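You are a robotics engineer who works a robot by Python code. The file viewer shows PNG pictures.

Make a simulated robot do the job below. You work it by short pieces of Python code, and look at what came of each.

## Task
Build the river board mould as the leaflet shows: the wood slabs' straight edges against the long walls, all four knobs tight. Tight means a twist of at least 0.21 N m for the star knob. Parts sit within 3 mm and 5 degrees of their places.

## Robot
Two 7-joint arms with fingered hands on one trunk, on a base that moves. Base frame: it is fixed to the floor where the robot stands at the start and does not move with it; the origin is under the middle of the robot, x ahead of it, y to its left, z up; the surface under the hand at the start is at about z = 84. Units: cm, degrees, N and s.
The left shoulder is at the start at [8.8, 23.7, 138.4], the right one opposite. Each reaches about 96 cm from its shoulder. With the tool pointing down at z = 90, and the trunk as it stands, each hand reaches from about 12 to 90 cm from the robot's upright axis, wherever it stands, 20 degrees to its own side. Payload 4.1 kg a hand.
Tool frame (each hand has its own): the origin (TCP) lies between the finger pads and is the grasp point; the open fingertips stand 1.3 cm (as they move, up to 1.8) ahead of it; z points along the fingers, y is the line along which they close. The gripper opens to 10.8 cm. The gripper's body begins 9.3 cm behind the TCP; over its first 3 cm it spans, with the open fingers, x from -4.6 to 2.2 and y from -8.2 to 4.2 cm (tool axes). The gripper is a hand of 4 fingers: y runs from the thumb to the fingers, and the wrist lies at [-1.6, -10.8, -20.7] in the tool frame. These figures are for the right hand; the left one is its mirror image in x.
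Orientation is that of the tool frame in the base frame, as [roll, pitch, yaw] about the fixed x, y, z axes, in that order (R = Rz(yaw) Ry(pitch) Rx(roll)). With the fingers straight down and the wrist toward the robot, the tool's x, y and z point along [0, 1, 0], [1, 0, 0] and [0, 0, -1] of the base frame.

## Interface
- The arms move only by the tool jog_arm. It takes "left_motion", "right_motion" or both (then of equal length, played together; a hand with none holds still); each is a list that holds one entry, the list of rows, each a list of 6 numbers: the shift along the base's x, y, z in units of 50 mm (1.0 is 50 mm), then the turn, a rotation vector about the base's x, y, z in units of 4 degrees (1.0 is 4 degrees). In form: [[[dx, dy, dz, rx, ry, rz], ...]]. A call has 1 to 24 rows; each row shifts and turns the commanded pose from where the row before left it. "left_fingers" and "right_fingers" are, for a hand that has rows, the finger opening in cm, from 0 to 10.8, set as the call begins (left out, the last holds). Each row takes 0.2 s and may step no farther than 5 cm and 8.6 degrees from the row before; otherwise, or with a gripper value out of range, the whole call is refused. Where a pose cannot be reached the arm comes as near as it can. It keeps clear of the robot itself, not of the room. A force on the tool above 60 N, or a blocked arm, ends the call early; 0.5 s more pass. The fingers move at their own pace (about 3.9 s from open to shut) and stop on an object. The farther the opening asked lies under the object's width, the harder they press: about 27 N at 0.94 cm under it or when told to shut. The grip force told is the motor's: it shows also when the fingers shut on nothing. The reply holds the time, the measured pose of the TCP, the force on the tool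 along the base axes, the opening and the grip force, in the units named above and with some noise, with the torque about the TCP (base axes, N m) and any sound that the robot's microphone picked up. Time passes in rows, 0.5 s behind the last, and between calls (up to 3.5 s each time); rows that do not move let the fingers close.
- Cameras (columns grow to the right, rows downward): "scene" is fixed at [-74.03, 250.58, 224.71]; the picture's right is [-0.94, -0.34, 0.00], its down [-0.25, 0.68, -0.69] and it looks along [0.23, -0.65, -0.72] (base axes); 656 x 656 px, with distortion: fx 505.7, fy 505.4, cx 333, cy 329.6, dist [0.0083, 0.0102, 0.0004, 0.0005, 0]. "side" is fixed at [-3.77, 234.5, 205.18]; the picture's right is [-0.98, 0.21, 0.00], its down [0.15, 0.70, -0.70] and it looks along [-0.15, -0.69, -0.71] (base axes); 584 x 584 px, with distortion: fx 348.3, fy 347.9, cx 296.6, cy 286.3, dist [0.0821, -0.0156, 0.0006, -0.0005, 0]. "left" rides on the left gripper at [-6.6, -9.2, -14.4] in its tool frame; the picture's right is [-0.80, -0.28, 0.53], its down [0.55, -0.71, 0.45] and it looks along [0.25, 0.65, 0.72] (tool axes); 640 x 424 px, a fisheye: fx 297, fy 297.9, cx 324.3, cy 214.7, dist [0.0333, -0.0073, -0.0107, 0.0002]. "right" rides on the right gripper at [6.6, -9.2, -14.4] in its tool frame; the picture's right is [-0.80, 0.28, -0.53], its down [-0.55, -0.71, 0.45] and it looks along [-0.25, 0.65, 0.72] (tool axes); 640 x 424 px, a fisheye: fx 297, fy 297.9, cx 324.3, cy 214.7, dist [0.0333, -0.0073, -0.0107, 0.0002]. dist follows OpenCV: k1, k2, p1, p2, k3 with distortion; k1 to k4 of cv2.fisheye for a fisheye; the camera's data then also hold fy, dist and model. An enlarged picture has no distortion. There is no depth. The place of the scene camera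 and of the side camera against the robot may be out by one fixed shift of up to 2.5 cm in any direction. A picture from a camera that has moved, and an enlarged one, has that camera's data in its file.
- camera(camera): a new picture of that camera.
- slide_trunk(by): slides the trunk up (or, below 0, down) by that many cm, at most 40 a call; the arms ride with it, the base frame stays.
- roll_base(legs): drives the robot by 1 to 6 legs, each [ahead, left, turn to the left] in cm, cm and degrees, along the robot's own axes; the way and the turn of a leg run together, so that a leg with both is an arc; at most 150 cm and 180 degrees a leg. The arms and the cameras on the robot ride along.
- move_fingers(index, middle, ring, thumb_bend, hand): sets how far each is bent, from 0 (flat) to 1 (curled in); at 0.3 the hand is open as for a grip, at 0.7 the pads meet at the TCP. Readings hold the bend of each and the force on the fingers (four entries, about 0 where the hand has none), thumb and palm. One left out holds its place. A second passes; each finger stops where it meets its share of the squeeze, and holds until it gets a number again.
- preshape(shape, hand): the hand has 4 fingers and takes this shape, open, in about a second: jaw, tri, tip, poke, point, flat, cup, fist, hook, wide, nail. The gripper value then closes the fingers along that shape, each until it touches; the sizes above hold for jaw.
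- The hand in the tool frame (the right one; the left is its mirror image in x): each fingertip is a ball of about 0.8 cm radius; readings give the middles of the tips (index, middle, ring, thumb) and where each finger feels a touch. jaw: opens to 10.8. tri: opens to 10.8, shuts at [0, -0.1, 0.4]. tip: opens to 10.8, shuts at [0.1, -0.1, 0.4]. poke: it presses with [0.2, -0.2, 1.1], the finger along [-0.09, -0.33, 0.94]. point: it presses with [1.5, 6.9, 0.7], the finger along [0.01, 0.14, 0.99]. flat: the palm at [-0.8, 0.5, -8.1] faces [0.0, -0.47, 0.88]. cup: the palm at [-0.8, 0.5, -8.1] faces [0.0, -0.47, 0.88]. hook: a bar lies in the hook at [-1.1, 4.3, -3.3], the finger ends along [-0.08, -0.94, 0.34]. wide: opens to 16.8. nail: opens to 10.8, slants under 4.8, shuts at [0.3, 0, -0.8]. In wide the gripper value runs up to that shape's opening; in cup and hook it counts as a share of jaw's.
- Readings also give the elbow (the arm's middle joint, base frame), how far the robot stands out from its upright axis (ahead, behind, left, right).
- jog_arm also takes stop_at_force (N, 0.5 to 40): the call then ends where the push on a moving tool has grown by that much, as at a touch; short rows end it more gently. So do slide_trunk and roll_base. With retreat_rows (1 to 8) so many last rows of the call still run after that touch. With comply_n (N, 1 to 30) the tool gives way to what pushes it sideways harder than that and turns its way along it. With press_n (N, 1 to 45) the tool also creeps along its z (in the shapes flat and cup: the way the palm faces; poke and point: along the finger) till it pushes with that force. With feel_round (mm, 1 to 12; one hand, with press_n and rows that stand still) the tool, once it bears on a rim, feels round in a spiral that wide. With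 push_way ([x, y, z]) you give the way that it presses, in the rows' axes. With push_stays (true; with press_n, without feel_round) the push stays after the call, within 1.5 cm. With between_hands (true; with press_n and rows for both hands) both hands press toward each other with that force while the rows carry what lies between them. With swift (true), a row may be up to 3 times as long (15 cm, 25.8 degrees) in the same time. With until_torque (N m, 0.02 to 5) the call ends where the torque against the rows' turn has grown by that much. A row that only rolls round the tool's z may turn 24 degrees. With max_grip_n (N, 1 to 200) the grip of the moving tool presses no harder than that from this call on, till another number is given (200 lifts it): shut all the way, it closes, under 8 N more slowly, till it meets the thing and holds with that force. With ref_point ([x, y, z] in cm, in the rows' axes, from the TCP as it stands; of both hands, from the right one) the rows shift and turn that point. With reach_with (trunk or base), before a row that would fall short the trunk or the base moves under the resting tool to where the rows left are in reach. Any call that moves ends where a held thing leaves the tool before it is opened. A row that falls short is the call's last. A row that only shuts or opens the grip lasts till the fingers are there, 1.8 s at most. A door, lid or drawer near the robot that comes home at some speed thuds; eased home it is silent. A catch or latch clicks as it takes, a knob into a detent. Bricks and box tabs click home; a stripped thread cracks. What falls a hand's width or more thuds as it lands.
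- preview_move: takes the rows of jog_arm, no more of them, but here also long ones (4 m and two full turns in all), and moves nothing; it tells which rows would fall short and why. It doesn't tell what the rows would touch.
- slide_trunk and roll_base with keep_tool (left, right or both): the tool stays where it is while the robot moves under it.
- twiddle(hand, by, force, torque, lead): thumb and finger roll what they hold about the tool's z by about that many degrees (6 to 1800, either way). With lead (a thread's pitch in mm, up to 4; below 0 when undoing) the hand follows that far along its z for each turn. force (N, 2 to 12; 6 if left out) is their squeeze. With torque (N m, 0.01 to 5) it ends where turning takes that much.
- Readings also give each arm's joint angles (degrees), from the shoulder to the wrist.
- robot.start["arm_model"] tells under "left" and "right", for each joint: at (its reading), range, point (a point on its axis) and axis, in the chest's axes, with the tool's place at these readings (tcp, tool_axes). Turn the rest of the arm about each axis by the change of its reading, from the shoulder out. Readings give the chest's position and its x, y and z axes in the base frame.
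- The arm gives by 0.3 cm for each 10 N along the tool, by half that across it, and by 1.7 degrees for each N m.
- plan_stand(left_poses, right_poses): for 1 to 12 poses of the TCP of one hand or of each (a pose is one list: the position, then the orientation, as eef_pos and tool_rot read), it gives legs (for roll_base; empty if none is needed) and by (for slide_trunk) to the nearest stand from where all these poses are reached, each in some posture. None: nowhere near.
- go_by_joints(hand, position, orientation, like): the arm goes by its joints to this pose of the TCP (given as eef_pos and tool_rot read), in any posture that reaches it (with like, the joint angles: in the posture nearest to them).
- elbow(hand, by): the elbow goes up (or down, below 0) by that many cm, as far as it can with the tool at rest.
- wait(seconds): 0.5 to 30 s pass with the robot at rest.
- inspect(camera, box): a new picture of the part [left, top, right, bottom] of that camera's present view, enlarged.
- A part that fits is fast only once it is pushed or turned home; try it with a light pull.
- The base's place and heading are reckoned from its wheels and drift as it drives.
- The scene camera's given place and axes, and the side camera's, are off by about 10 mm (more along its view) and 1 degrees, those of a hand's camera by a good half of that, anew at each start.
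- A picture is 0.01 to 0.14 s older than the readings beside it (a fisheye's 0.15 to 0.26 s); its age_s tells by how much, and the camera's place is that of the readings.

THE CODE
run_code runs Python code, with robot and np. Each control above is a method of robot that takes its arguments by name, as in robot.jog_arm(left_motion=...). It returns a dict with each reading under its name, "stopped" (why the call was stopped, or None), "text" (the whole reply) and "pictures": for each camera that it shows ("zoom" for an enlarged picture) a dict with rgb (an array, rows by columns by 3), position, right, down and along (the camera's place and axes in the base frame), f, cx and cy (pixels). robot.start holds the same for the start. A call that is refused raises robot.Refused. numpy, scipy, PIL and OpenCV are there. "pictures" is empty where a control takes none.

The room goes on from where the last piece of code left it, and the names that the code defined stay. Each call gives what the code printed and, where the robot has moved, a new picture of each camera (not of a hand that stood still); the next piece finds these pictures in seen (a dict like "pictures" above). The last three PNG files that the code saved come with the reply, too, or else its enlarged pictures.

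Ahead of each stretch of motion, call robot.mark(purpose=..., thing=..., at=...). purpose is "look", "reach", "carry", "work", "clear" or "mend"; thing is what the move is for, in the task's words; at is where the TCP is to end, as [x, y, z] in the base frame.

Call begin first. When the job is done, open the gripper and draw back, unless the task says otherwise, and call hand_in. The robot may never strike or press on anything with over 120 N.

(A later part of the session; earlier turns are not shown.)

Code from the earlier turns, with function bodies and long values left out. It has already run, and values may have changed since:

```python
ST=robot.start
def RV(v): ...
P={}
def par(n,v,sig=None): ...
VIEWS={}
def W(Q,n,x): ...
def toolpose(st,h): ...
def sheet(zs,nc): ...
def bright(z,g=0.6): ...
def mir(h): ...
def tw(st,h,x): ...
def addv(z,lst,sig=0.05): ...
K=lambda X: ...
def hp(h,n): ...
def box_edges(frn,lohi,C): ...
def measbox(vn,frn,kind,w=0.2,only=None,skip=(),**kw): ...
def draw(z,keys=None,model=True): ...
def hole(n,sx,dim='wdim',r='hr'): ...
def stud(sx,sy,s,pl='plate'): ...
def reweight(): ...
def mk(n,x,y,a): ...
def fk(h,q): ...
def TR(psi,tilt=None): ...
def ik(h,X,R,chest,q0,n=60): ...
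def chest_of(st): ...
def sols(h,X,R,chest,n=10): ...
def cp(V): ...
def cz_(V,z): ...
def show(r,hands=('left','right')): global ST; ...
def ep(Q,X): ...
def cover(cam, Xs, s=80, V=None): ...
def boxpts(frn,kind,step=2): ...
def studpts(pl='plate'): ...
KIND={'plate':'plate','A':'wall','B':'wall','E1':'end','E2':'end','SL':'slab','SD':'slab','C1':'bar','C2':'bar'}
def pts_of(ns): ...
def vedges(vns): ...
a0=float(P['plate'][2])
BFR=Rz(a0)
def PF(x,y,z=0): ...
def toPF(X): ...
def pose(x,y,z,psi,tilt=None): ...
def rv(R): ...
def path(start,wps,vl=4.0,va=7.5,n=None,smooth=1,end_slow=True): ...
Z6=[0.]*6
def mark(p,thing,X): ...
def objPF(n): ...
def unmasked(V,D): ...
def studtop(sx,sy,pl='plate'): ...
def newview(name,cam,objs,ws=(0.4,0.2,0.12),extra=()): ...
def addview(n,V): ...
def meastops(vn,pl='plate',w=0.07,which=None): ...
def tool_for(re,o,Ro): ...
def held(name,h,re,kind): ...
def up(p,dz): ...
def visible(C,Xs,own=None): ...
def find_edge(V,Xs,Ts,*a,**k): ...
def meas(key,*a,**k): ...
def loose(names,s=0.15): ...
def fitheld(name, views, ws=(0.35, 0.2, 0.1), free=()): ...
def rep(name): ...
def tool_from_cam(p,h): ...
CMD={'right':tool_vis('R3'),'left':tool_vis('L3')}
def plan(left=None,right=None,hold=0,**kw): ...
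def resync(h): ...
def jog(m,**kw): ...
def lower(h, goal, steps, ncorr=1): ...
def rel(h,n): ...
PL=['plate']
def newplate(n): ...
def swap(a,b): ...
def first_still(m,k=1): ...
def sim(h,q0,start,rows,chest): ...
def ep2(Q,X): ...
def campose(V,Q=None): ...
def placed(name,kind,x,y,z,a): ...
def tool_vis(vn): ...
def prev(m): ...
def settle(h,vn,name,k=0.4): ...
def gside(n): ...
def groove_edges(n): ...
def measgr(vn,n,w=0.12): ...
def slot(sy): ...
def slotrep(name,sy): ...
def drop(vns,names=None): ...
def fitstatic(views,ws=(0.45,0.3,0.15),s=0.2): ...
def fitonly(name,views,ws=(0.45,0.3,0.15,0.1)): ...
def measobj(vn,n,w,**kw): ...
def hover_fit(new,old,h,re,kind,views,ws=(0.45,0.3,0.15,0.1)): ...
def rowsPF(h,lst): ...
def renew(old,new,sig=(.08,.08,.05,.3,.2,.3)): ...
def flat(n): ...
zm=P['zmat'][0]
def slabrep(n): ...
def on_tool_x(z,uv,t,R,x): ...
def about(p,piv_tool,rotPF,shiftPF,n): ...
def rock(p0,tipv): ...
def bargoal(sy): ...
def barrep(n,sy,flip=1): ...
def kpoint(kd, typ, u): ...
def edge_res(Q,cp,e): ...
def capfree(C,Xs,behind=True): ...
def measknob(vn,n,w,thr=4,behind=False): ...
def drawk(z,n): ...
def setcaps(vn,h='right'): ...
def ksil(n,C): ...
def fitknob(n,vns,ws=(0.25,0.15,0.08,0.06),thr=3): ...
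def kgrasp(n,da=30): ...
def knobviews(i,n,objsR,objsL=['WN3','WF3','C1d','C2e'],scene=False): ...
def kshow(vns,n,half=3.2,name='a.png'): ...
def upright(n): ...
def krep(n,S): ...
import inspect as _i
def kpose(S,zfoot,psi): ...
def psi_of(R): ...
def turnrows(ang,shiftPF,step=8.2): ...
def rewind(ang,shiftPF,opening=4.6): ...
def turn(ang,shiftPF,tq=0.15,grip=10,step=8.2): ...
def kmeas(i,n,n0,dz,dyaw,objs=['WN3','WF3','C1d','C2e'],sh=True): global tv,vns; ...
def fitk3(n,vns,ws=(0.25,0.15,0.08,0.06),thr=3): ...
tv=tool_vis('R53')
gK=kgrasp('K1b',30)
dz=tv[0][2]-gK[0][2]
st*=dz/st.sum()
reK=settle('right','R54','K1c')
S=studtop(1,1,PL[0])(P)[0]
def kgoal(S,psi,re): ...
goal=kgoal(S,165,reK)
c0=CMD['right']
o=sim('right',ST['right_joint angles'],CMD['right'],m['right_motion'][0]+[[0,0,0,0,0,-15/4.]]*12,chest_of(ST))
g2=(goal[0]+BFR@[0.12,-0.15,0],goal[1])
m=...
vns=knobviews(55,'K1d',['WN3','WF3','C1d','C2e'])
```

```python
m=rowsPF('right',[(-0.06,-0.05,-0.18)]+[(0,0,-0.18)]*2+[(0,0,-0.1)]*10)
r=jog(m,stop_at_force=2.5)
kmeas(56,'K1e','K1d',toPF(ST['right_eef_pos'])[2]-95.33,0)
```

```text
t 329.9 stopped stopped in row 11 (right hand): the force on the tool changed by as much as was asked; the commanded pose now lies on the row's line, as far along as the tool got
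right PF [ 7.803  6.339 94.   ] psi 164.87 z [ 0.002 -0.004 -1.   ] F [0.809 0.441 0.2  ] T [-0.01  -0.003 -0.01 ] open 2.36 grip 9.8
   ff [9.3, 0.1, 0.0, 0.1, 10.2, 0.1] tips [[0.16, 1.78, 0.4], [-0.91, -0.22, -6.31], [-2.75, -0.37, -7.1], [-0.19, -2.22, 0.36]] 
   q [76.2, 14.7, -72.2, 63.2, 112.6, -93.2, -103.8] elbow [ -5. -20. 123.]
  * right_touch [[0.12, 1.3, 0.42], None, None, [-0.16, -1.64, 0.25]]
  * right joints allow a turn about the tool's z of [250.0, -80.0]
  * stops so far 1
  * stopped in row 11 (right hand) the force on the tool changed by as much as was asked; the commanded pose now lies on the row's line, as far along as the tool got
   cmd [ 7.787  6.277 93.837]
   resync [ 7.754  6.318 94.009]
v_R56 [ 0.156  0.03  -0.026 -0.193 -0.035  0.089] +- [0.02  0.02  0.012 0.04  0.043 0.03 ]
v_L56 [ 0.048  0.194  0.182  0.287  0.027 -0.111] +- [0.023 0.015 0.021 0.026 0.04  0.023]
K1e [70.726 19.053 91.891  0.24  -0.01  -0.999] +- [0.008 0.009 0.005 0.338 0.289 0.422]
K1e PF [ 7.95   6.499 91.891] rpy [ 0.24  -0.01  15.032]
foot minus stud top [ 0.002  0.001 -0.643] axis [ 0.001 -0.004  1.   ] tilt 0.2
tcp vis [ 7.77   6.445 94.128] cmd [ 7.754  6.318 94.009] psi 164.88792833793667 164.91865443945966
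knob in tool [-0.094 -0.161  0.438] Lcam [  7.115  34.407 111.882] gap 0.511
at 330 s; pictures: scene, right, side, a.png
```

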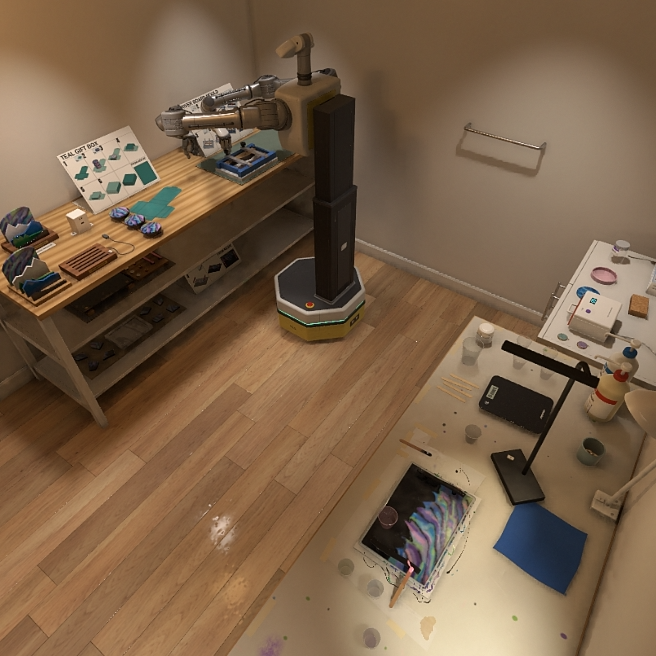

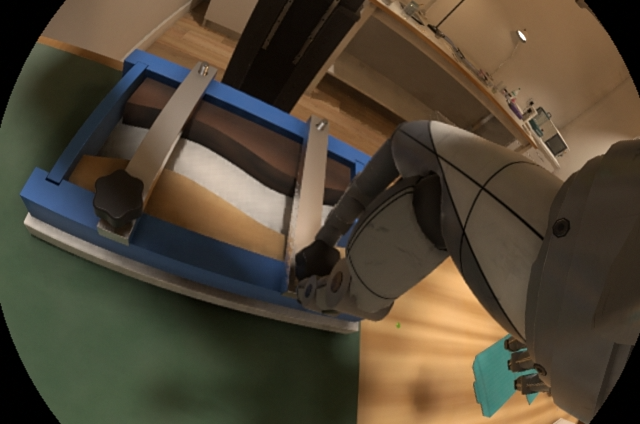

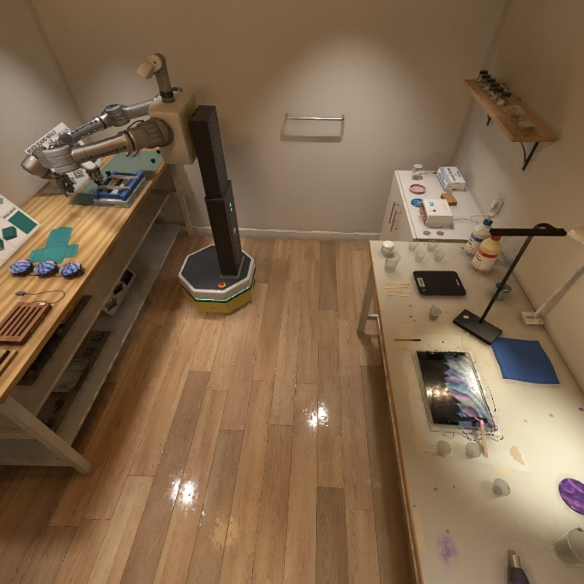

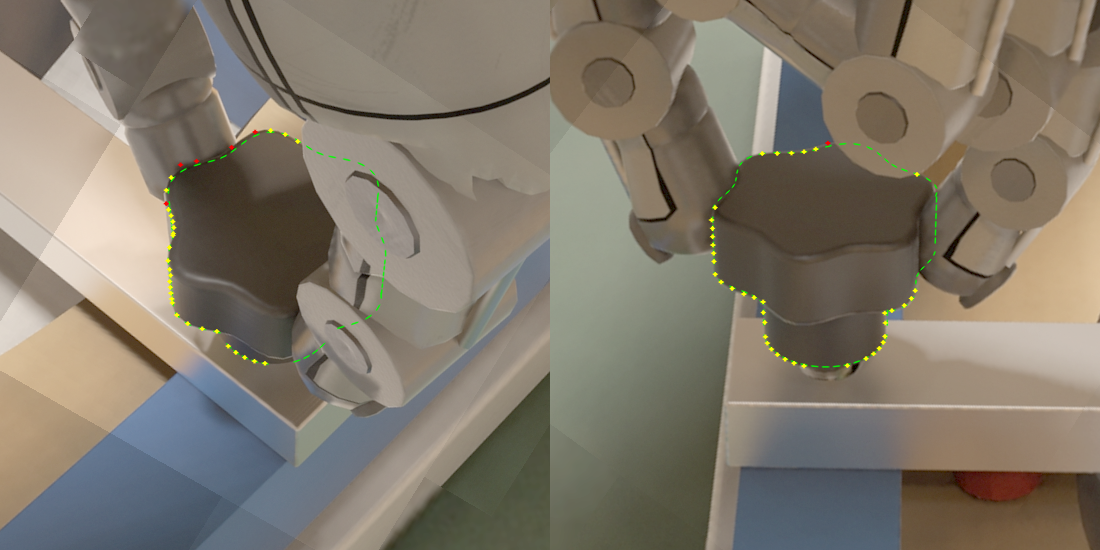

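```python
def turn2(ang,piv,shiftPF,press0=0.0,tq=0.15,grip=10,step=8.2,close=False):
    n=int(np.ceil(ang/step)); ps=[CMD['right']]+about(CMD['right'],[piv[0],piv[1],0],[0,0,-ang],shiftPF,n)
    rows=[tuple((b[0]-a[0])@BFR-[0,0,press0/2*(i<2)])+(0,0,-ang/n) for i,(a,b) in enumerate(zip(ps,ps[1:]))]
    m=rowsPF('right',[(0,0,0)]*close+rows); assert prev(m); return jog(m,right_fingers=0,max_grip_n=grip,until_torque=tq)
mark('work','star knob',S+[0,0,1.05])
r=turn2(180,(-0.09,-0.17),[0.06,0.13,-0.07],press0=0.08)
kmeas(57,'K1f','K1e',-0.06,psi_of(CMD['right'][1])-165)
```

```text
right rows 22 q [  53.   16.  -70.  102.   18. -103.   98.] elbow end [-11. -25. 109.] min y -35.1 min z 109 err 0.0
every row is in reach
t 334.8 stopped None
right PF [ 8.158  6.514 93.93 ] psi -14.73 z [-0.002  0.008 -1.   ] F [ 0.588  1.21  -4.1  ] T [-0.038 -0.011  0.   ] open 2.47 grip 9.5
   ff [9.4, 0.0, 0.0, 0.0, 8.5, 0.0] tips [[-0.03, 1.82, 0.36], [-0.91, -0.22, -6.31], [-2.75, -0.37, -7.1], [-0.14, -2.31, 0.31]] 
   q [52.1, 15.9, -69.7, 103.2, 17.0, -104.0, 96.8] elbow [-11. -25. 108.]
  * right_touch [[0.03, 1.32, 0.45], None, None, [-0.13, -1.62, 0.31]]
  * right joints allow a turn about the tool's z of [20.0, -260.0]
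  * stops so far 1
   cmd [ 8.189  6.533 93.859]
v_R57 [ 0.068 -0.07   0.045 -0.279 -0.334 -0.304] +- [0.021 0.033 0.023 0.086 0.045 0.044]
v_L57 [ 0.066  0.198  0.157  0.29   0.017 -0.116] +- [0.021 0.015 0.02  0.026 0.034 0.022]
K1f [70.723 19.033 91.822 -0.3    0.591  1.403] +- [0.008 0.011 0.007 0.327 0.294 0.406]
K1f PF [ 7.953  6.48  91.822] rpy [-0.3    0.591 17.435]
foot minus stud top [ 0.005 -0.018 -0.711] axis [0.008 0.008 1.   ] tilt 0.7
tcp vis [ 8.18   6.485 94.011] cmd [ 8.189  6.533 93.859] psi -14.405520655916794 -15.081345560540369
knob in tool [-0.046 -0.205  0.39 ] Lcam [  7.117  34.426 111.877] gap 0.442
at 335 s; pictures: scene, right, side, a.png
```

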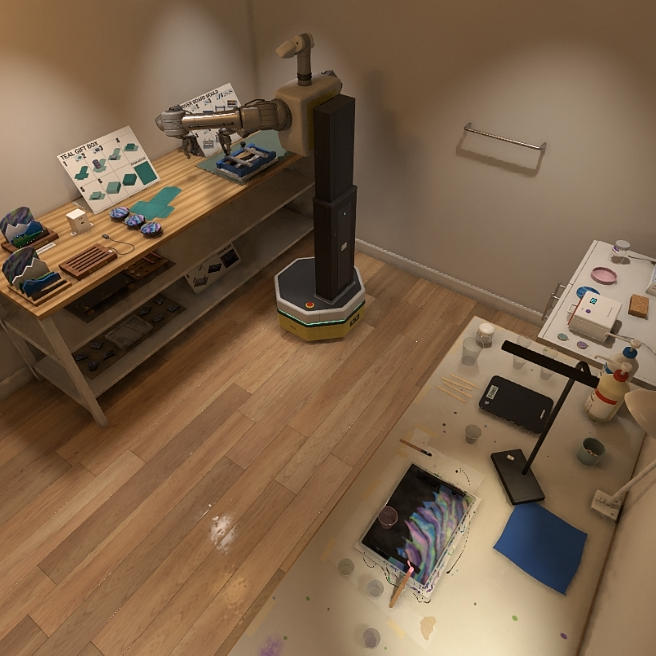

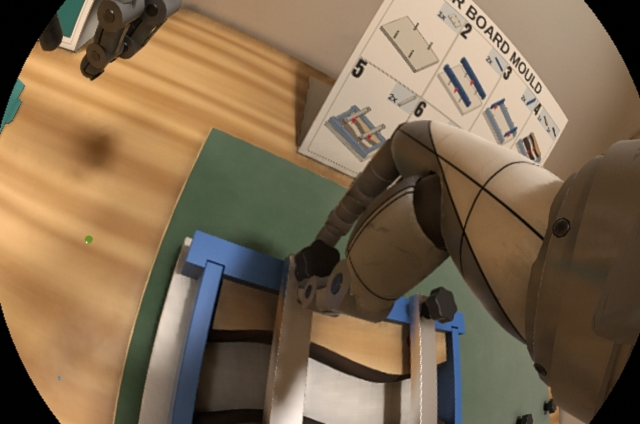

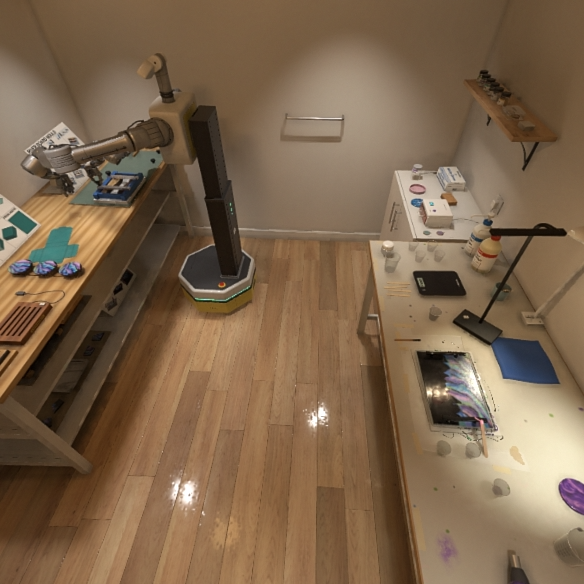

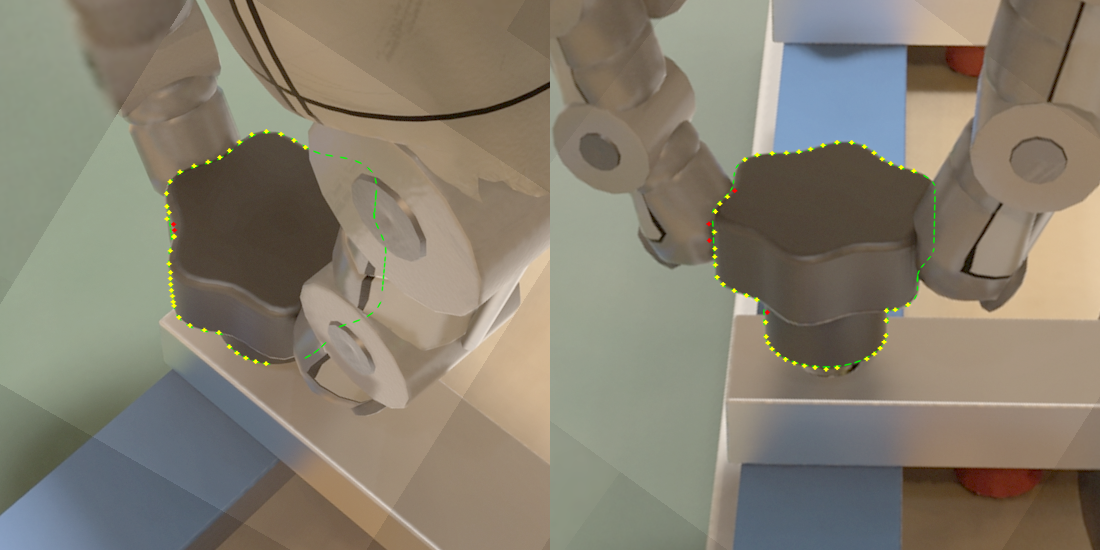

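```python
import io,contextlib
VI=[58]; KN=['K1f']; BIAS=np.zeros(3); KSH=np.array([0.04,0.17,-0.11]); OBJS=['WN3','WF3','C1d','C2e']
def quiet(f,*a,**k):
    b=io.StringIO()
    try:
        with contextlib.redirect_stdout(b): return f(*a,**k)
    except BaseException: print(b.getvalue()); raise
def brief(tag,r):
    print(tag,'t',r['t'],'stop',r['stopped'],'psi %.1f'%psi_of(toolpose(r,'right')[1]),'F',(np.array(r['right_contact_force'])@BFR).round(1),'Tz',r['right_wrist_torque'][2],'open',r['right_opening'],'elbow',toPF(r['right_elbow']).round(),'q',np.round(r['right_joint angles']),[ (k,r[k]) for k in r if 'sound' in k or 'hear' in k])
def stroke(psi_hi=165,psi_lo=-15,tq=0.14,grip=10):
    global BIAS,tv
    n=KN[0]; yaw=P[n][5]-a0; psi=yaw+28.0; psi+=60*np.round((psi_hi-psi)/60)
    F=np.array(ST['right_contact_force'])@BFR; now=toPF(tv[0])-F*[0.012,0.012,0.025]
    tgt=toPF(kpose(np.r_[P[n][:2]*0.5+S[:2]*0.5,0],P[n][2],psi)[0]); ang=psi-psi_of(CMD['right'][1])
    r=quiet(rewind,ang,tgt-now-KSH-BIAS); brief('back',r)
    if r['stopped']: return r
    i=VI[0]; VI[0]+=1; quiet(knobviews,i,n,OBJS); tv=tool_vis('R%d'%i); e=toPF(tv[0])-tgt; BIAS=BIAS+0.5*e
    piv=tv[1].T@(W(P,n,[0,0,1.8])-tv[0]); print('   err',e,'piv',piv); assert np.abs(e).max()<0.4
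    r=quiet(turn2,min(psi-psi_lo,188),piv[:2]*[0.6,0.9],KSH+[0,0,-0.0625],tq=tq,grip=grip,close=True); brief('turn',r)
    i=VI[0]; VI[0]+=1; n2='KK%d'%i; d=psi_of(CMD['right'][1])-psi; quiet(kmeas,i,n2,n,d/360*0.125,d+2,OBJS); KN[0]=n2
    print('   gap %.3f'%(P[n2][2]-91.36),'sank %.3f'%(P[n][2]-P[n2][2]),'lag %.1f'%((P[n2][5]-P[n][5]-d+30)%60-30),'Lcam',toPF(campose(VIEWS['L%d'%i])[0]))
    return r
for k in range(2):
    r=stroke()
    if r['stopped']: break
```

```text
back t 339.1 stop None psi 165.5 F [ 1.3 -0.4 -0.1] Tz 0.0 open 4.66 elbow [ -4. -19. 123.] q [  77.   15.  -73.   62.  114.  -93. -106.] []
   err [-0.038  0.085  0.139] piv [ 0.029 -0.127  0.488]
turn t 345.5 stop None psi -14.9 F [ 1.6 -0.5  1.9] Tz -0.01 open 2.48 elbow [-10. -25. 110.] q [  54.   17.  -72.  104.   19. -103.  100.] []
   gap 0.382 sank 0.080 lag 2.3 Lcam [  7.066  34.427 111.905]
back t 350.1 stop None psi 167.7 F [ 0.   1.4 -0.8] Tz -0.01 open 4.59 elbow [ -5. -19. 124.] q [  78.   14.  -76.   61.  115.  -93. -108.] []
   err [-0.057 -0.012 -0.295] piv [-0.076 -0.159  0.057]
turn t 356.6 stop None psi -14.9 F [1.8 0.4 2.7] Tz 0.02 open 2.66 elbow [ -9. -26. 112.] q [  58.   19.  -77.  104.   23. -101.  104.] []
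   gap 0.352 sank 0.030 lag 2.6 Lcam [  7.07   34.437 111.901]
at 357 s; pictures: scene, right, side, a.png
```

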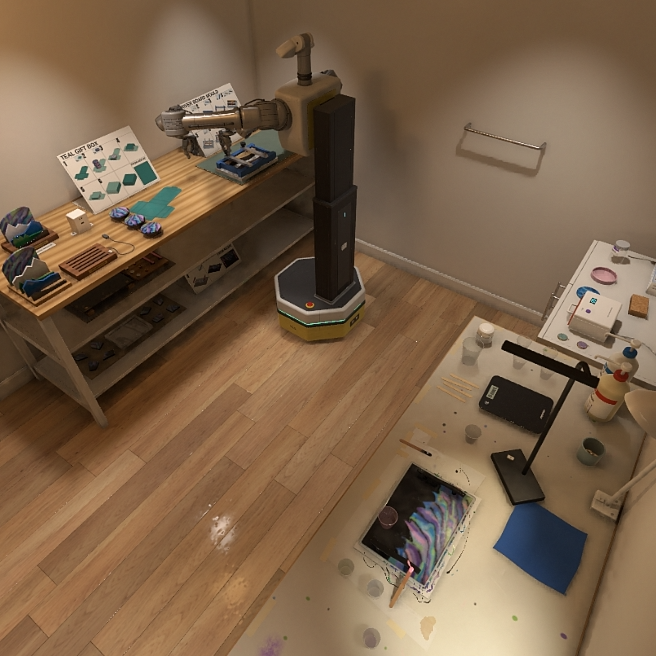

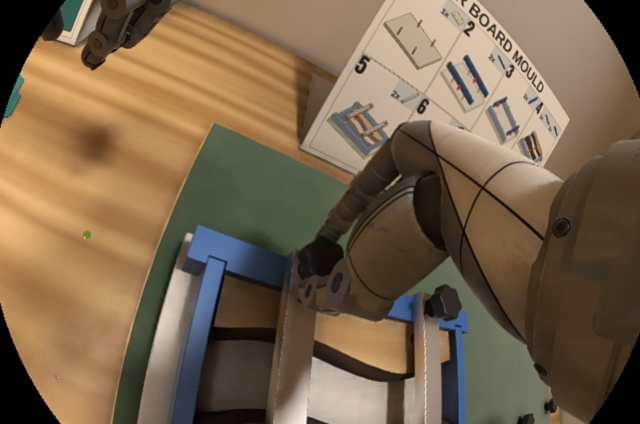

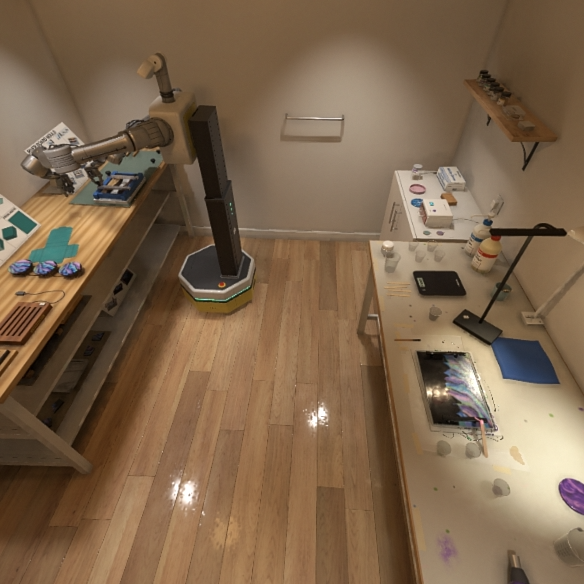

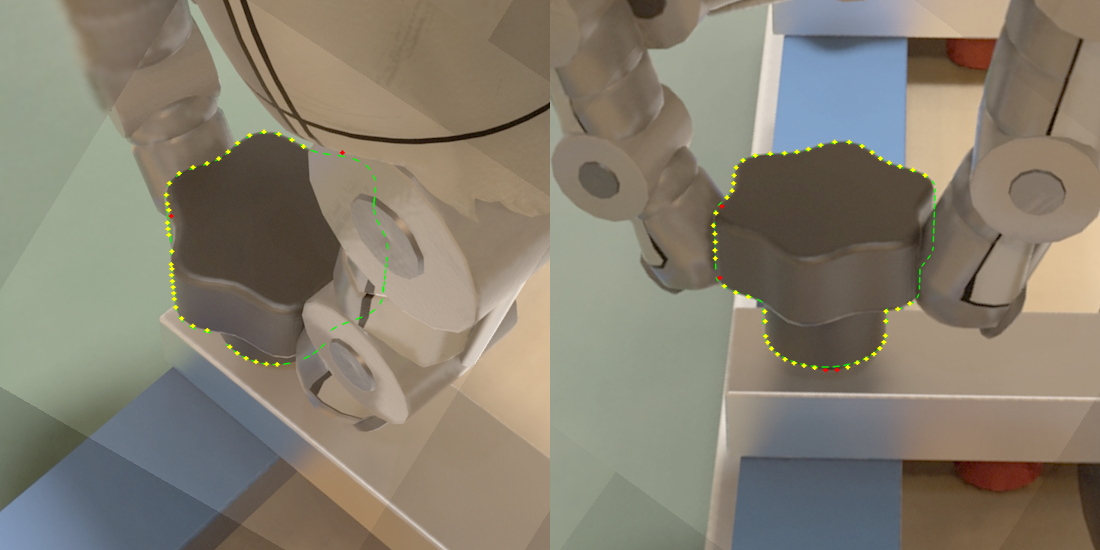

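```python
src=_i.getsource(stroke).replace('[0.012,0.012,0.025]','[0.01,0.01,0.008]').replace('BIAS+0.5*e','BIAS+0.3*e'); STROKE_SRC=src; exec(src)
KSH=np.array([0.06,0.17,-0.05]); BIAS[2]=-0.05
for k in range(6):
    r=stroke()
    if r['stopped']: break
```

```text
back t 361.1 stop None psi 167.5 F [ 0.3 -0.7  0.6] Tz 0.0 open 4.64 elbow [ -4. -18. 125.] q [  80.   14.  -78.   60.  119.  -91. -109.] []
   err [0.061 0.055 0.207] piv [ 0.02  -0.002  0.556]
turn t 367.6 stop None psi -14.9 F [4.1 0.  2.1] Tz 0.04 open 2.49 elbow [ -8. -26. 114.] q [  62.   20.  -80.  105.   27. -100.  109.] []
   gap 0.292 sank 0.060 lag -0.2 Lcam [  7.082  34.425 111.899]
back t 372.0 stop None psi 165.0 F [ 0.2 -0.8  0.8] Tz 0.0 open 4.75 elbow [ -4. -19. 125.] q [  80.   15.  -79.   62.  119.  -90. -106.] []
   err [-0.128  0.065  0.227] piv [-0.025 -0.197  0.577]
turn t 378.3 stop None psi -15.1 F [-4.   0.2  0.9] Tz 0.06 open 2.69 elbow [ -8. -26. 115.] q [ 63.  21. -81. 105.  28. -98. 110.] []
   gap 0.227 sank 0.065 lag 2.6 Lcam [  7.021  34.44  111.93 ]
back t 382.8 stop None psi 167.6 F [ 0.1  0.1 -0.6] Tz 0.0 open 4.71 elbow [ -4. -19. 125.] q [  80.   14.  -80.   61.  120.  -90. -110.] []
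   err [-0.113  0.052 -0.145] piv [-0.03  -0.182  0.202]
turn t 389.3 stop None psi -15.3 F [-1.4  5.4  0. ] Tz 0.03 open 2.24 elbow [ -8. -26. 115.] q [ 63.  21. -82. 105.  28. -99. 110.] []
   gap 0.174 sank 0.053 lag 3.0 Lcam [  7.067  34.481 111.88 ]
back t 394.3 stop None psi 168.1 F [0.1 0.5 1.2] Tz 0.01 open 4.55 elbow [ -4. -18. 125.] q [  80.   14.  -80.   61.  120.  -90. -110.] []
   err [-0.034 -0.004  0.223] piv [-0.064 -0.085  0.574]
turn t 400.6 stop None psi -15.3 F [-1.1  2.2  0.1] Tz 0.04 open 2.62 elbow [ -7. -27. 116.] q [ 64.  21. -83. 105.  30. -98. 112.] []
   gap 0.089 sank 0.084 lag 0.5 Lcam [  7.028  34.465 111.909]
back t 405.2 stop None psi 165.3 F [ 0.3 -0.2 -0.5] Tz -0.02 open 4.67 elbow [ -4. -19. 125.] q [  80.   15.  -81.   61.  121.  -88. -108.] []
   err [-0.013  0.024  0.044] piv [-0.024 -0.088  0.394]
turn t 411.8 stop None psi -15.2 F [-2.9  1.4 -0.7] Tz 0.02 open 2.65 elbow [ -6. -26. 118.] q [ 67.  22. -86. 106.  32. -96. 115.] []
   gap 0.046 sank 0.044 lag 5.9 Lcam [  7.036  34.457 111.88 ]
back t 416.7 stop None psi 170.7 F [-0.1 -0.8  0.5] Tz 0.03 open 4.37 elbow [ -4. -14. 130.] q [  92.    8. -132.   42.  -14.   83.   34.] []
   err [ 0.082 -0.087  0.1  ] piv [-0.126  0.034  0.45 ]
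turn t 421.0 stop stopped in row 14 (right hand): the torque grew by the amount asked; the commanded pose is now the measured one psi 75.4 F [-1.1 -0.1  0.2] Tz 0.08 open 2.77 elbow [ -4. -28. 136.] q [  94.   32. -126.   91.  -10.    5.  106.] []
   gap 0.036 sank 0.010 lag 7.2 Lcam [  7.03  34.45 112.01]
at 421 s; pictures: scene, right, side, a.png
```

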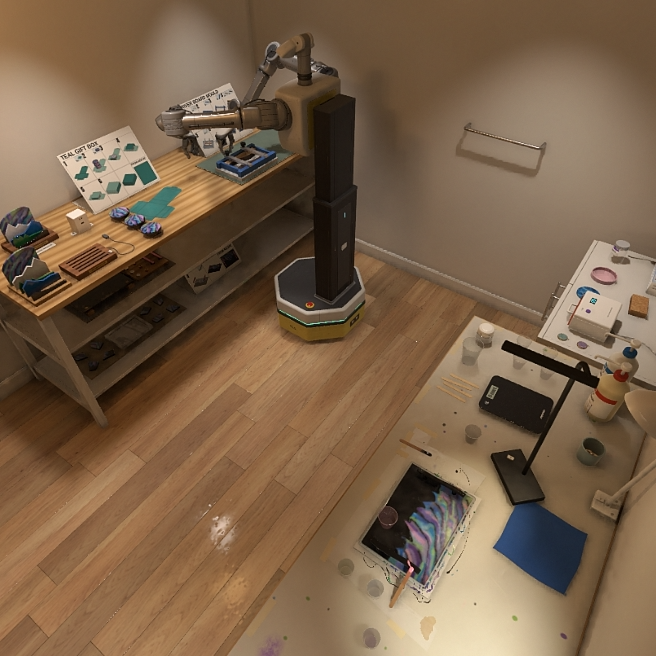

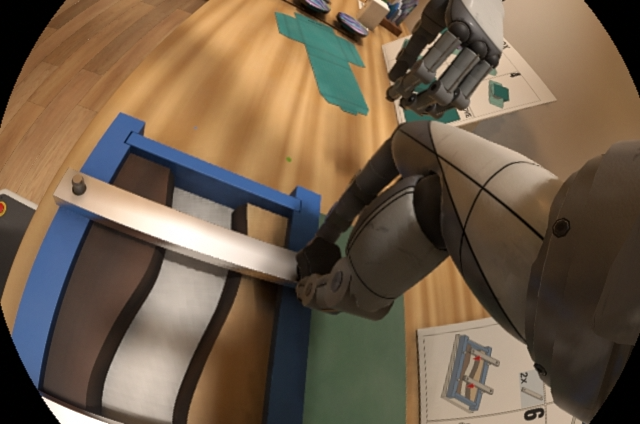

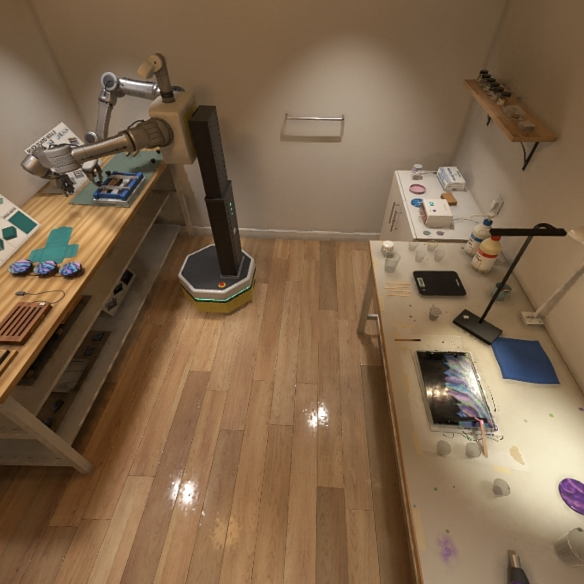

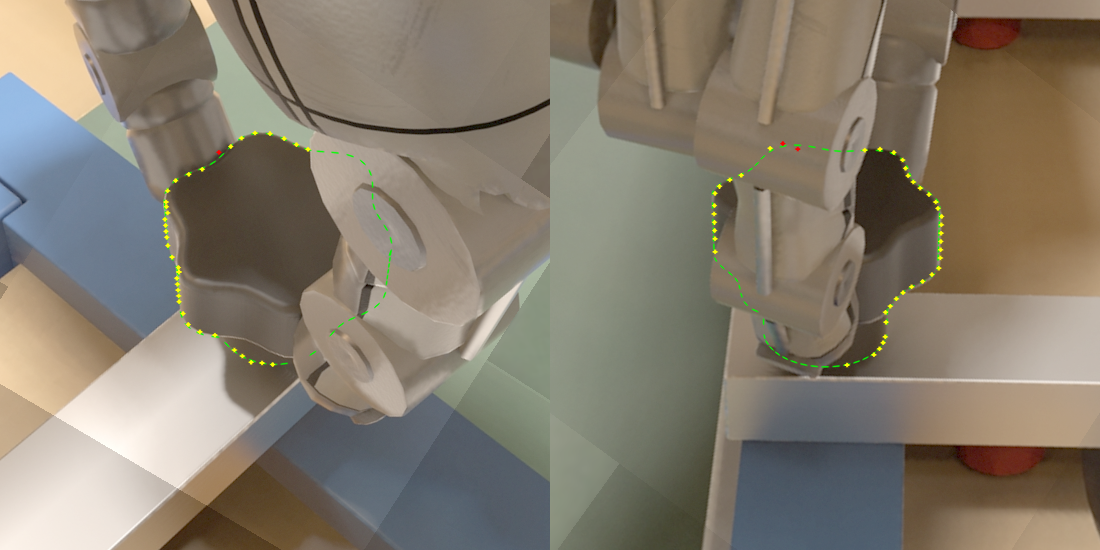

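```python
def tighten(tq,ang=50):
    psi0=psi_of(CMD['right'][1]); n=KN[0]
    r=quiet(turn,ang,[0,0,-0.02],tq=tq,grip=20,step=2.5); brief('tight',r)
    i=VI[0]; VI[0]+=1; n2='KK%d'%i; d=psi_of(CMD['right'][1])-psi0; quiet(kmeas,i,n2,n,0,d+6,OBJS); KN[0]=n2
    print('   gap %.3f'%(P[n2][2]-91.36),'hand turned %.1f'%d,'knob turned %.1f'%((P[n2][5]-P[n][5]+45)%60-45),'Lcam',toPF(campose(VIEWS['L%d'%i])[0])); krep(n2,S)
    return r
r=tighten(0.24)
```

```text
tight t 424.4 stop stopped in row 7 (right hand): the torque grew by the amount asked; the commanded pose is now the measured one psi 62.9 F [ 0.8  2.2 -0.1] Tz 0.28 open 2.52 elbow [ -4. -27. 137.] q [  97.   31. -130.   97.   -4.   -7.  113.] []
   gap 0.030 hand turned -12.5 knob turned -9.7 Lcam [  7.05   34.42  112.014]
foot minus stud top [ 0.047 -0.018 -1.144] axis [0.005 0.    1.   ] tilt 0.3
at 424 s; pictures: scene, right, side, a.png
```

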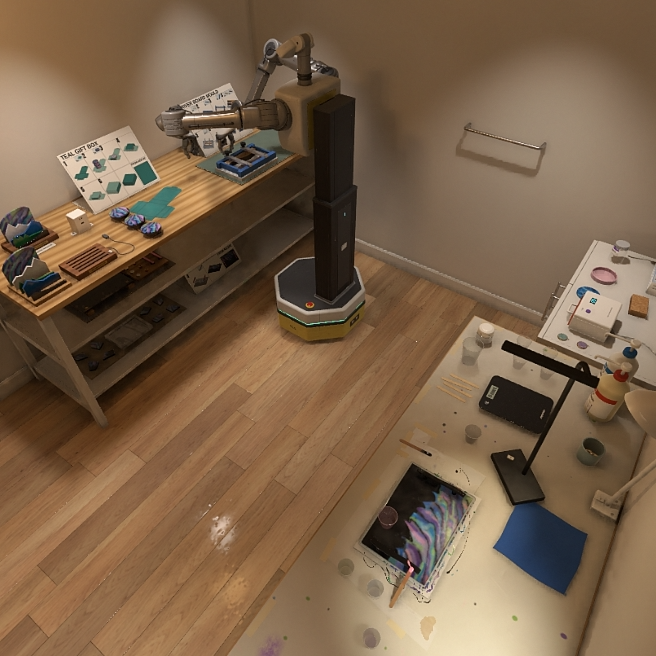

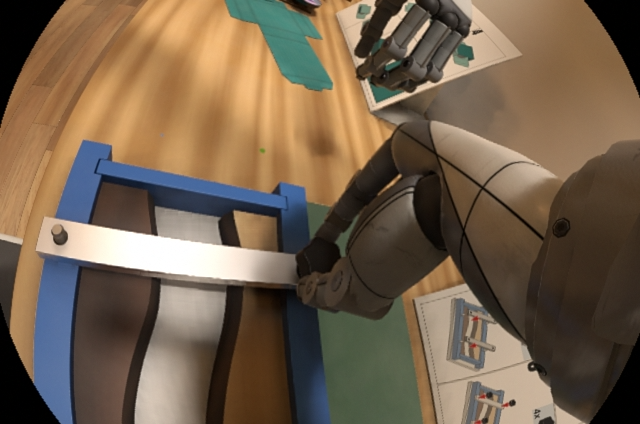

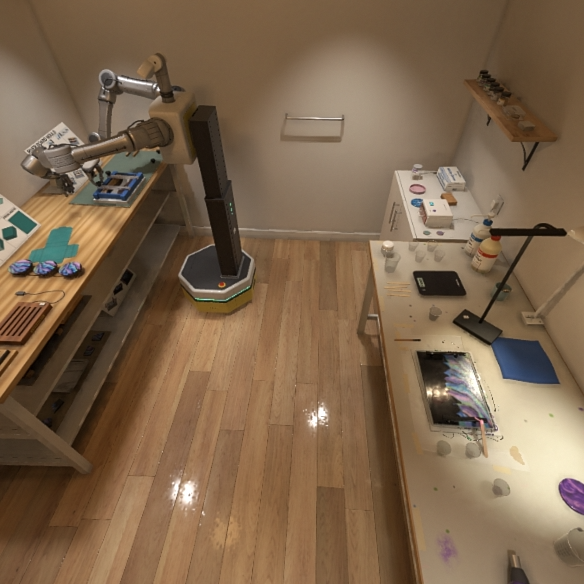

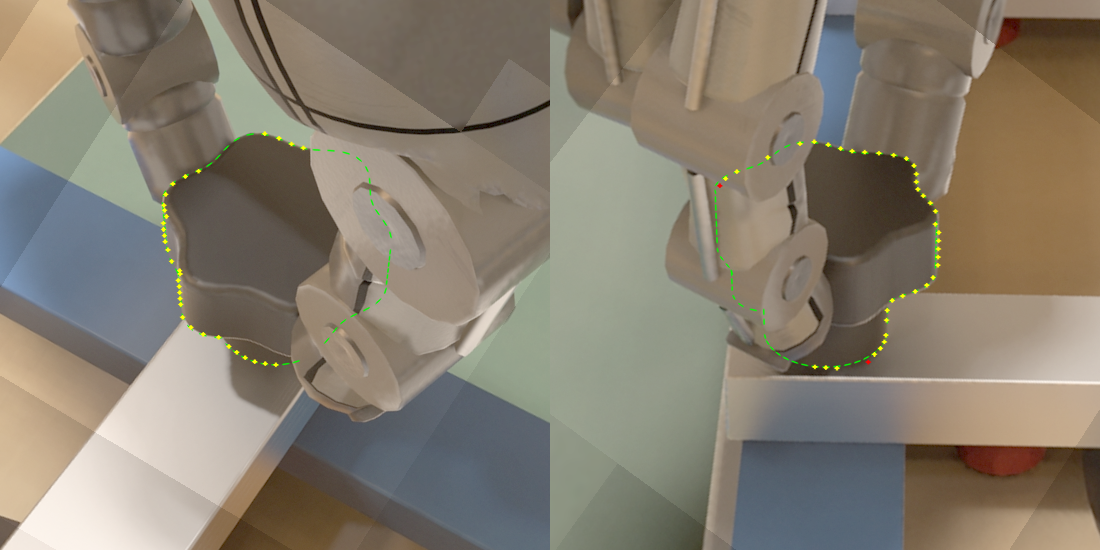

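```python
ch=chest_of(ST); c0=CMD['right']; q0=ST['right_joint angles']
def simpath(q,c,wps,**kw):
    rows=path(c,wps,**kw); o=sim('right',q,c,rows,ch); return o,wps[-1]
def summ(tag,o):
    pts=[[toPF(ch[1]@p+ch[0]) for p in fk('right',t[0])[2]] for t in o]
    print(tag,'n',len(o),'q',o[-1][0].round(),'elbow',o[-1][1].round(),'min y elbow %.1f any %.1f'%(min(t[1][1] for t in o),np.array(pts)[:,:,1].min()),'min|q6| %.0f'%min(abs(t[0][5]) for t in o),'max q4 %.0f'%max(t[0][3] for t in o),'err %.2f'%max(t[2] for t in o),'maxdq %.0f'%np.abs(np.diff([t[0] for t in o],axis=0)).max())
for da in (-30,30,90,150):
    g=kgrasp('K3',da); ps=psi_of(g[1])%360 if da>0 else psi_of(g[1])
    o,c=simpath(q0,c0,[up(c0,3.5),pose(3,-8,98,63+(ps-63)*0.35),pose(-5,-33,95,63+(ps-63)*0.9),up(g,3)],vl=[1.6,4,4,2.5]); summ('K3 psi %.0f'%ps,o)
    for sy in (1,-1):
      for hi in (165,195):
        x,y,_=toPF(studtop(-1,sy,PL[0])(P)[0])
        o2,c2=simpath(o[-1][0],c,[up(g,9),pose(x,(y-39)/2,98,(ps+hi)/2),pose(x,y,97,hi),pose(x,y,94,hi)]); summ('    stud %d hi %d'%(sy,hi),o2)
        o3,c3=simpath(o2[-1][0],c2,[pose(x,y,94,hi-90),pose(x,y,94,hi-180)]); summ('        stroke',o3)
```

```text
K3 psi -2 n 17 q [  80.   88. -144.  124.  -21.  -38.  132.] elbow [-28. -57. 138.] min y elbow -56.7 any -56.7 min|q6| 5 max q4 133 err 0.01 maxdq 7
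    stud 1 hi 165 n 26 q [  94.   22. -119.   85.  -31.   56.   59.] elbow [ -3. -21. 134.] min y elbow -57.4 any -57.4 min|q6| 1 max q4 132 err 0.01 maxdq 9
        stroke n 25 q [  97.   14. -117.  130.   49.  -88.  162.] elbow [ -4. -16. 135.] min y elbow -28.8 any -28.8 min|q6| 2 max q4 133 err 0.01 maxdq 8
    stud 1 hi 195 n 30 q [  96.   14. -118.   78.  -40.   72.   41.] elbow [ -4. -16. 134.] min y elbow -57.5 any -57.5 min|q6| 2 max q4 132 err 0.01 maxdq 9
        stroke n 25 q [ 102.   19. -129.  132.   24.  -71.  146.] elbow [ -4. -18. 138.] min y elbow -29.0 any -29.0 min|q6| 2 max q4 132 err 0.01 maxdq 8
    stud -1 hi 165 n 26 q [  92.   39. -121.   95.  -39.   57.   54.] elbow [ -5. -33. 135.] min y elbow -57.5 any -57.5 min|q6| 2 max q4 131 err 0.01 maxdq 9
        stroke n 25 q [  87.   35. -123.  142.   30.  -93.  155.] elbow [ -5. -31. 131.] min y elbow -41.5 any -41.5 min|q6| 2 max q4 143 err 0.01 maxdq 8
    stud -1 hi 195 n 30 q [  93.   32. -119.   91.  -49.   71.   39.] elbow [ -4. -28. 135.] min y elbow -57.5 any -57.5 min|q6| 0 max q4 131 err 0.01 maxdq 9
        stroke n 25 q [  93.   41. -137.  141.    6.  -72.  137.] elbow [ -6. -34. 136.] min y elbow -41.6 any -41.6 min|q6| 1 max q4 141 err 0.01 maxdq 8
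K3 psi 58 n 17 q [  56.   93. -109.  108.  -13.   16.   70.] elbow [-33. -59. 135.] min y elbow -58.6 any -58.6 min|q6| 0 max q4 117 err 0.01 maxdq 7
    stud 1 hi 165 n 18 q [  89.   24. -111.   83.  -41.   61.   65.] elbow [ -3. -23. 131.] min y elbow -58.6 any -58.6 min|q6| 17 max q4 114 err 0.01 maxdq 8
        stroke n 25 q [ 110.    8. -126.  130.   51.  -74.  171.] elbow [ -6. -10. 141.] min y elbow -29.9 any -29.9 min|q6| 1 max q4 132 err 0.01 maxdq 8
    stud 1 hi 195 n 22 q [  91.   16. -111.   77.  -47.   77.   45.] elbow [ -3. -18. 131.] min y elbow -58.6 any -58.6 min|q6| 17 max q4 111 err 0.01 maxdq 8
        stroke n 25 q [ 111.   12. -137.  132.   22.  -63.  159.] elbow [ -6. -12. 143.] min y elbow -30.1 any -30.1 min|q6| 1 max q4 132 err 0.01 maxdq 9
    stud -1 hi 165 n 18 q [  86.   41. -113.   94.  -47.   62.   59.] elbow [ -6. -35. 133.] min y elbow -58.6 any -58.6 min|q6| 17 max q4 111 err 0.01 maxdq 8
        stroke n 25 q [  95.   31. -130.  142.   31.  -87.  162.] elbow [ -4. -28. 136.] min y elbow -42.5 any -42.5 min|q6| 1 max q4 143 err 0.01 maxdq 9
    stud -1 hi 195 n 22 q [  89.   33. -112.   91.  -55.   75.   42.] elbow [ -4. -29. 133.] min y elbow -58.6 any -58.6 min|q6| 17 max q4 111 err 0.01 maxdq 8
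        stroke n 25 q [  98.   37. -142.  141.    4.  -69.  144.] elbow [ -5. -31. 138.] min y elbow -42.7 any -42.7 min|q6| 2 max q4 141 err 0.01 maxdq 9
K3 psi 118 n 17 q [  75.   79. -126.   89.  -28.   55.   42.] elbow [-22. -54. 135.] min y elbow -54.4 any -55.9 min|q6| 0 max q4 106 err 0.01 maxdq 6
    stud 1 hi 165 n 15 q [  93.   23. -116.   84.  -34.   58.   61.] elbow [ -3. -22. 133.] min y elbow -55.0 any -56.1 min|q6| 52 max q4 105 err 0.01 maxdq 6
        stroke n 25 q [ 101.   13. -120.  130.   50.  -84.  165.] elbow [ -4. -14. 137.] min y elbow -29.1 any -29.1 min|q6| 2 max q4 133 err 0.01 maxdq 8
    stud 1 hi 195 n 15 q [  95.   15. -116.   77.  -41.   74.   42.] elbow [ -4. -16. 133.] min y elbow -54.9 any -56.1 min|q6| 56 max q4 103 err 0.01 maxdq 7
        stroke n 25 q [ 104.   17. -131.  132.   24.  -69.  149.] elbow [ -4. -17. 139.] min y elbow -29.2 any -29.2 min|q6| 1 max q4 132 err 0.01 maxdq 8
    stud -1 hi 165 n 12 q [  91.   39. -120.   95.  -40.   58.   55.] elbow [ -5. -33. 135.] min y elbow -55.0 any -56.1 min|q6| 56 max q4 104 err 0.01 maxdq 6
        stroke n 25 q [  88.   35. -124.  142.   30.  -92.  156.] elbow [ -5. -31. 132.] min y elbow -41.5 any -41.5 min|q6| 2 max q4 143 err 0.01 maxdq 8
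    stud -1 hi 195 n 14 q [  93.   32. -119.   91.  -49.   71.   39.] elbow [ -4. -28. 135.] min y elbow -55.0 any -56.1 min|q6| 56 max q4 102 err 0.01 maxdq 6
        stroke n 25 q [  93.   41. -137.  141.    6.  -72.  137.] elbow [ -6. -34. 136.] min y elbow -41.6 any -41.6 min|q6| 1 max q4 141 err 0.01 maxdq 8
K3 psi 178 n 21 q [  84.   66. -131.   85.  -53.   71.   14.] elbow [-15. -49. 136.] min y elbow -48.6 any -48.8 min|q6| 2 max q4 99 err 0.01 maxdq 7
    stud 1 hi 165 n 15 q [  93.   22. -117.   85.  -33.   57.   60.] elbow [ -3. -22. 133.] min y elbow -49.4 any -49.4 min|q6| 57 max q4 101 err 0.01 maxdq 5
        stroke n 25 q [ 100.   13. -119.  130.   49.  -85.  164.] elbow [ -4. -15. 136.] min y elbow -29.0 any -29.0 min|q6| 2 max q4 133 err 0.01 maxdq 8
    stud 1 hi 195 n 15 q [  95.   15. -117.   77.  -41.   73.   42.] elbow [ -4. -16. 133.] min y elbow -49.3 any -49.3 min|q6| 70 max q4 100 err 0.01 maxdq 6
        stroke n 25 q [ 103.   18. -130.  132.   24.  -70.  148.] elbow [ -4. -17. 139.] min y elbow -29.1 any -29.1 min|q6| 1 max q4 132 err 0.01 maxdq 8
    stud -1 hi 165 n 12 q [  92.   39. -121.   95.  -39.   57.   54.] elbow [ -5. -33. 135.] min y elbow -49.4 any -49.4 min|q6| 57 max q4 101 err 0.01 maxdq 5
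        stroke n 25 q [  86.   35. -123.  142.   30.  -93.  154.] elbow [ -5. -31. 131.] min y elbow -41.5 any -41.5 min|q6| 2 max q4 143 err 0.01 maxdq 8
    stud -1 hi 195 n 12 q [  94.   31. -121.   92.  -48.   70.   38.] elbow [ -4. -27. 136.] min y elbow -49.4 any -49.4 min|q6| 70 max q4 101 err 0.01 maxdq 5
        stroke n 25 q [  91.   42. -135.  141.    6.  -72.  135.] elbow [ -6. -35. 135.] min y elbow -41.5 any -41.5 min|q6| 2 max q4 141 err 0.01 maxdq 8
at 424 s; pictures: none, as the robot has not moved
```

```python
g=kgrasp('K3',150); ps=psi_of(g[1])%360
o,c=simpath(q0,c0,[up(c0,3.5),pose(3,-8,98,63+(ps-63)*0.35),pose(-5,-33,95,63+(ps-63)*0.9),up(g,3)],vl=[1.6,4,4,2.5])
x,y,_=toPF(studtop(-1,1,PL[0])(P)[0])
o2,c2=simpath(o[-1][0],c,[up(g,9),pose(x,(y-39)/2,98,185),pose(x,y,97,195),pose(x,y,94,195),pose(x,y,94,95)]); summ('stud',o2)
for da in (90,150,210,270):
    g4=kgrasp('K4',da); ps=psi_of(g4[1])%360
    o4,c4=simpath(o2[-1][0],c2,[up(c2,3.5),pose(-7,-15,98,95+(ps-95)*0.35),pose(-5.5,-47,95,95+(ps-95)*0.9),up(g4,3),g4],vl=[1.6,4,4,2.5,1]); summ('K4 psi %.0f'%ps,o4)
    print('    joints',[toPF(ch[1]@p+ch[0]).round() for p in fk('right',o4[-1][0])[2]][2:], 'cam',toPF(g4[0]+g4[1]@[6.6,-9.2,-14.4]).round())
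```

```text
stud n 29 q [  97.   34. -128.  110.  -26.   -0.  108.] elbow [ -4. -29. 138.] min y elbow -49.3 any -49.3 min|q6| 0 max q4 110 err 0.01 maxdq 7
K4 psi 74 n 23 q [  58.   86. -119.   77.   -2.   48.   44.] elbow [-29. -58. 132.] min y elbow -58.1 any -64.2 min|q6| 0 max q4 120 err 0.01 maxdq 6
    joints [array([-39., -32., 133.]), array([-29., -58., 132.]), array([-23., -63., 124.]), array([ -7., -64., 108.]), array([ -6., -61., 103.])] cam [-14. -60. 101.]
K4 psi 134 n 23 q [  66.   73. -124.   59.  -29.   77.   14.] elbow [-21. -54. 130.] min y elbow -54.9 any -60.2 min|q6| 0 max q4 115 err 0.01 maxdq 7
    joints [array([-36., -31., 132.]), array([-21., -54., 130.]), array([-14., -59., 124.]), array([  3., -60., 108.]), array([  1., -58., 103.])] cam [ -4. -65. 101.]
K4 psi 194 n 23 q [  76.   69. -128.   68.  -64.   76.  -13.] elbow [-17. -51. 133.] min y elbow -51.6 any -54.7 min|q6| 0 max q4 113 err 0.01 maxdq 9
    joints [array([-35., -30., 133.]), array([-17., -51., 133.]), array([ -9., -54., 126.]), array([  5., -49., 108.]), array([  1., -50., 103.])] cam [  5. -58. 101.]
K4 psi 254 n 29 q [  86.   70. -136.   91. -104.   61.  -29.] elbow [-17. -51. 137.] min y elbow -51.1 any -51.4 min|q6| 0 max q4 113 err 0.01 maxdq 9
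    joints [array([-35., -30., 135.]), array([-17., -51., 137.]), array([-10., -51., 129.]), array([ -4., -43., 108.]), array([ -5., -46., 103.])] cam [  3. -47. 101.]
at 424 s; pictures: none, as the robot has not moved
```

```python
KDONE={'FR':'K2j','FL':KN[0]}
gK=kgrasp('K3',150); ps=psi_of(gK[1])%360; c0=CMD['right']; mark('reach','star knob',gK[0])
m=first_still(plan(right=[up(c0,3.3),pose(3,-8,98,63+(ps-63)*0.38),pose(-5.5,-34,94.5,63+(ps-63)*0.93),up(gK,3)],vl=[1.7,3.8,4,2.2],smooth=1))
if prev(m): jog(m,right_fingers=4.4)
resync('right')
```

```text
right rows 22 q [  84.   66. -131.   85.  -53.   71.   14.] elbow end [-15. -49. 136.] min y -48.6 min z 136 err 0.0
every row is in reach
t 430.9 stopped None
right PF [ -6.542 -39.224  90.03 ] psi 177.37 z [-0.    -0.002 -1.   ] F [0.233 0.275 1.1  ] T [-0.041 -0.001 -0.03 ] open 4.55 grip 0.0
   ff [0.0, 0.1, 0.0, 0.1, 0.1, 0.1] tips [[-0.03, 2.99, 0.32], [-0.95, -0.39, -5.08], [-2.81, -0.7, -5.99], [-0.34, -3.09, 0.21]] 
   q [80.0, 67.9, -122.9, 85.5, -57.8, 74.8, 16.9] elbow [-16. -50. 135.]
  * right joints allow a turn about the tool's z of [280.0, -160.0]
  * stops so far 1
   cmd [ -6.641 -39.033  90.054]
at 431 s; pictures: scene, right, side
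```

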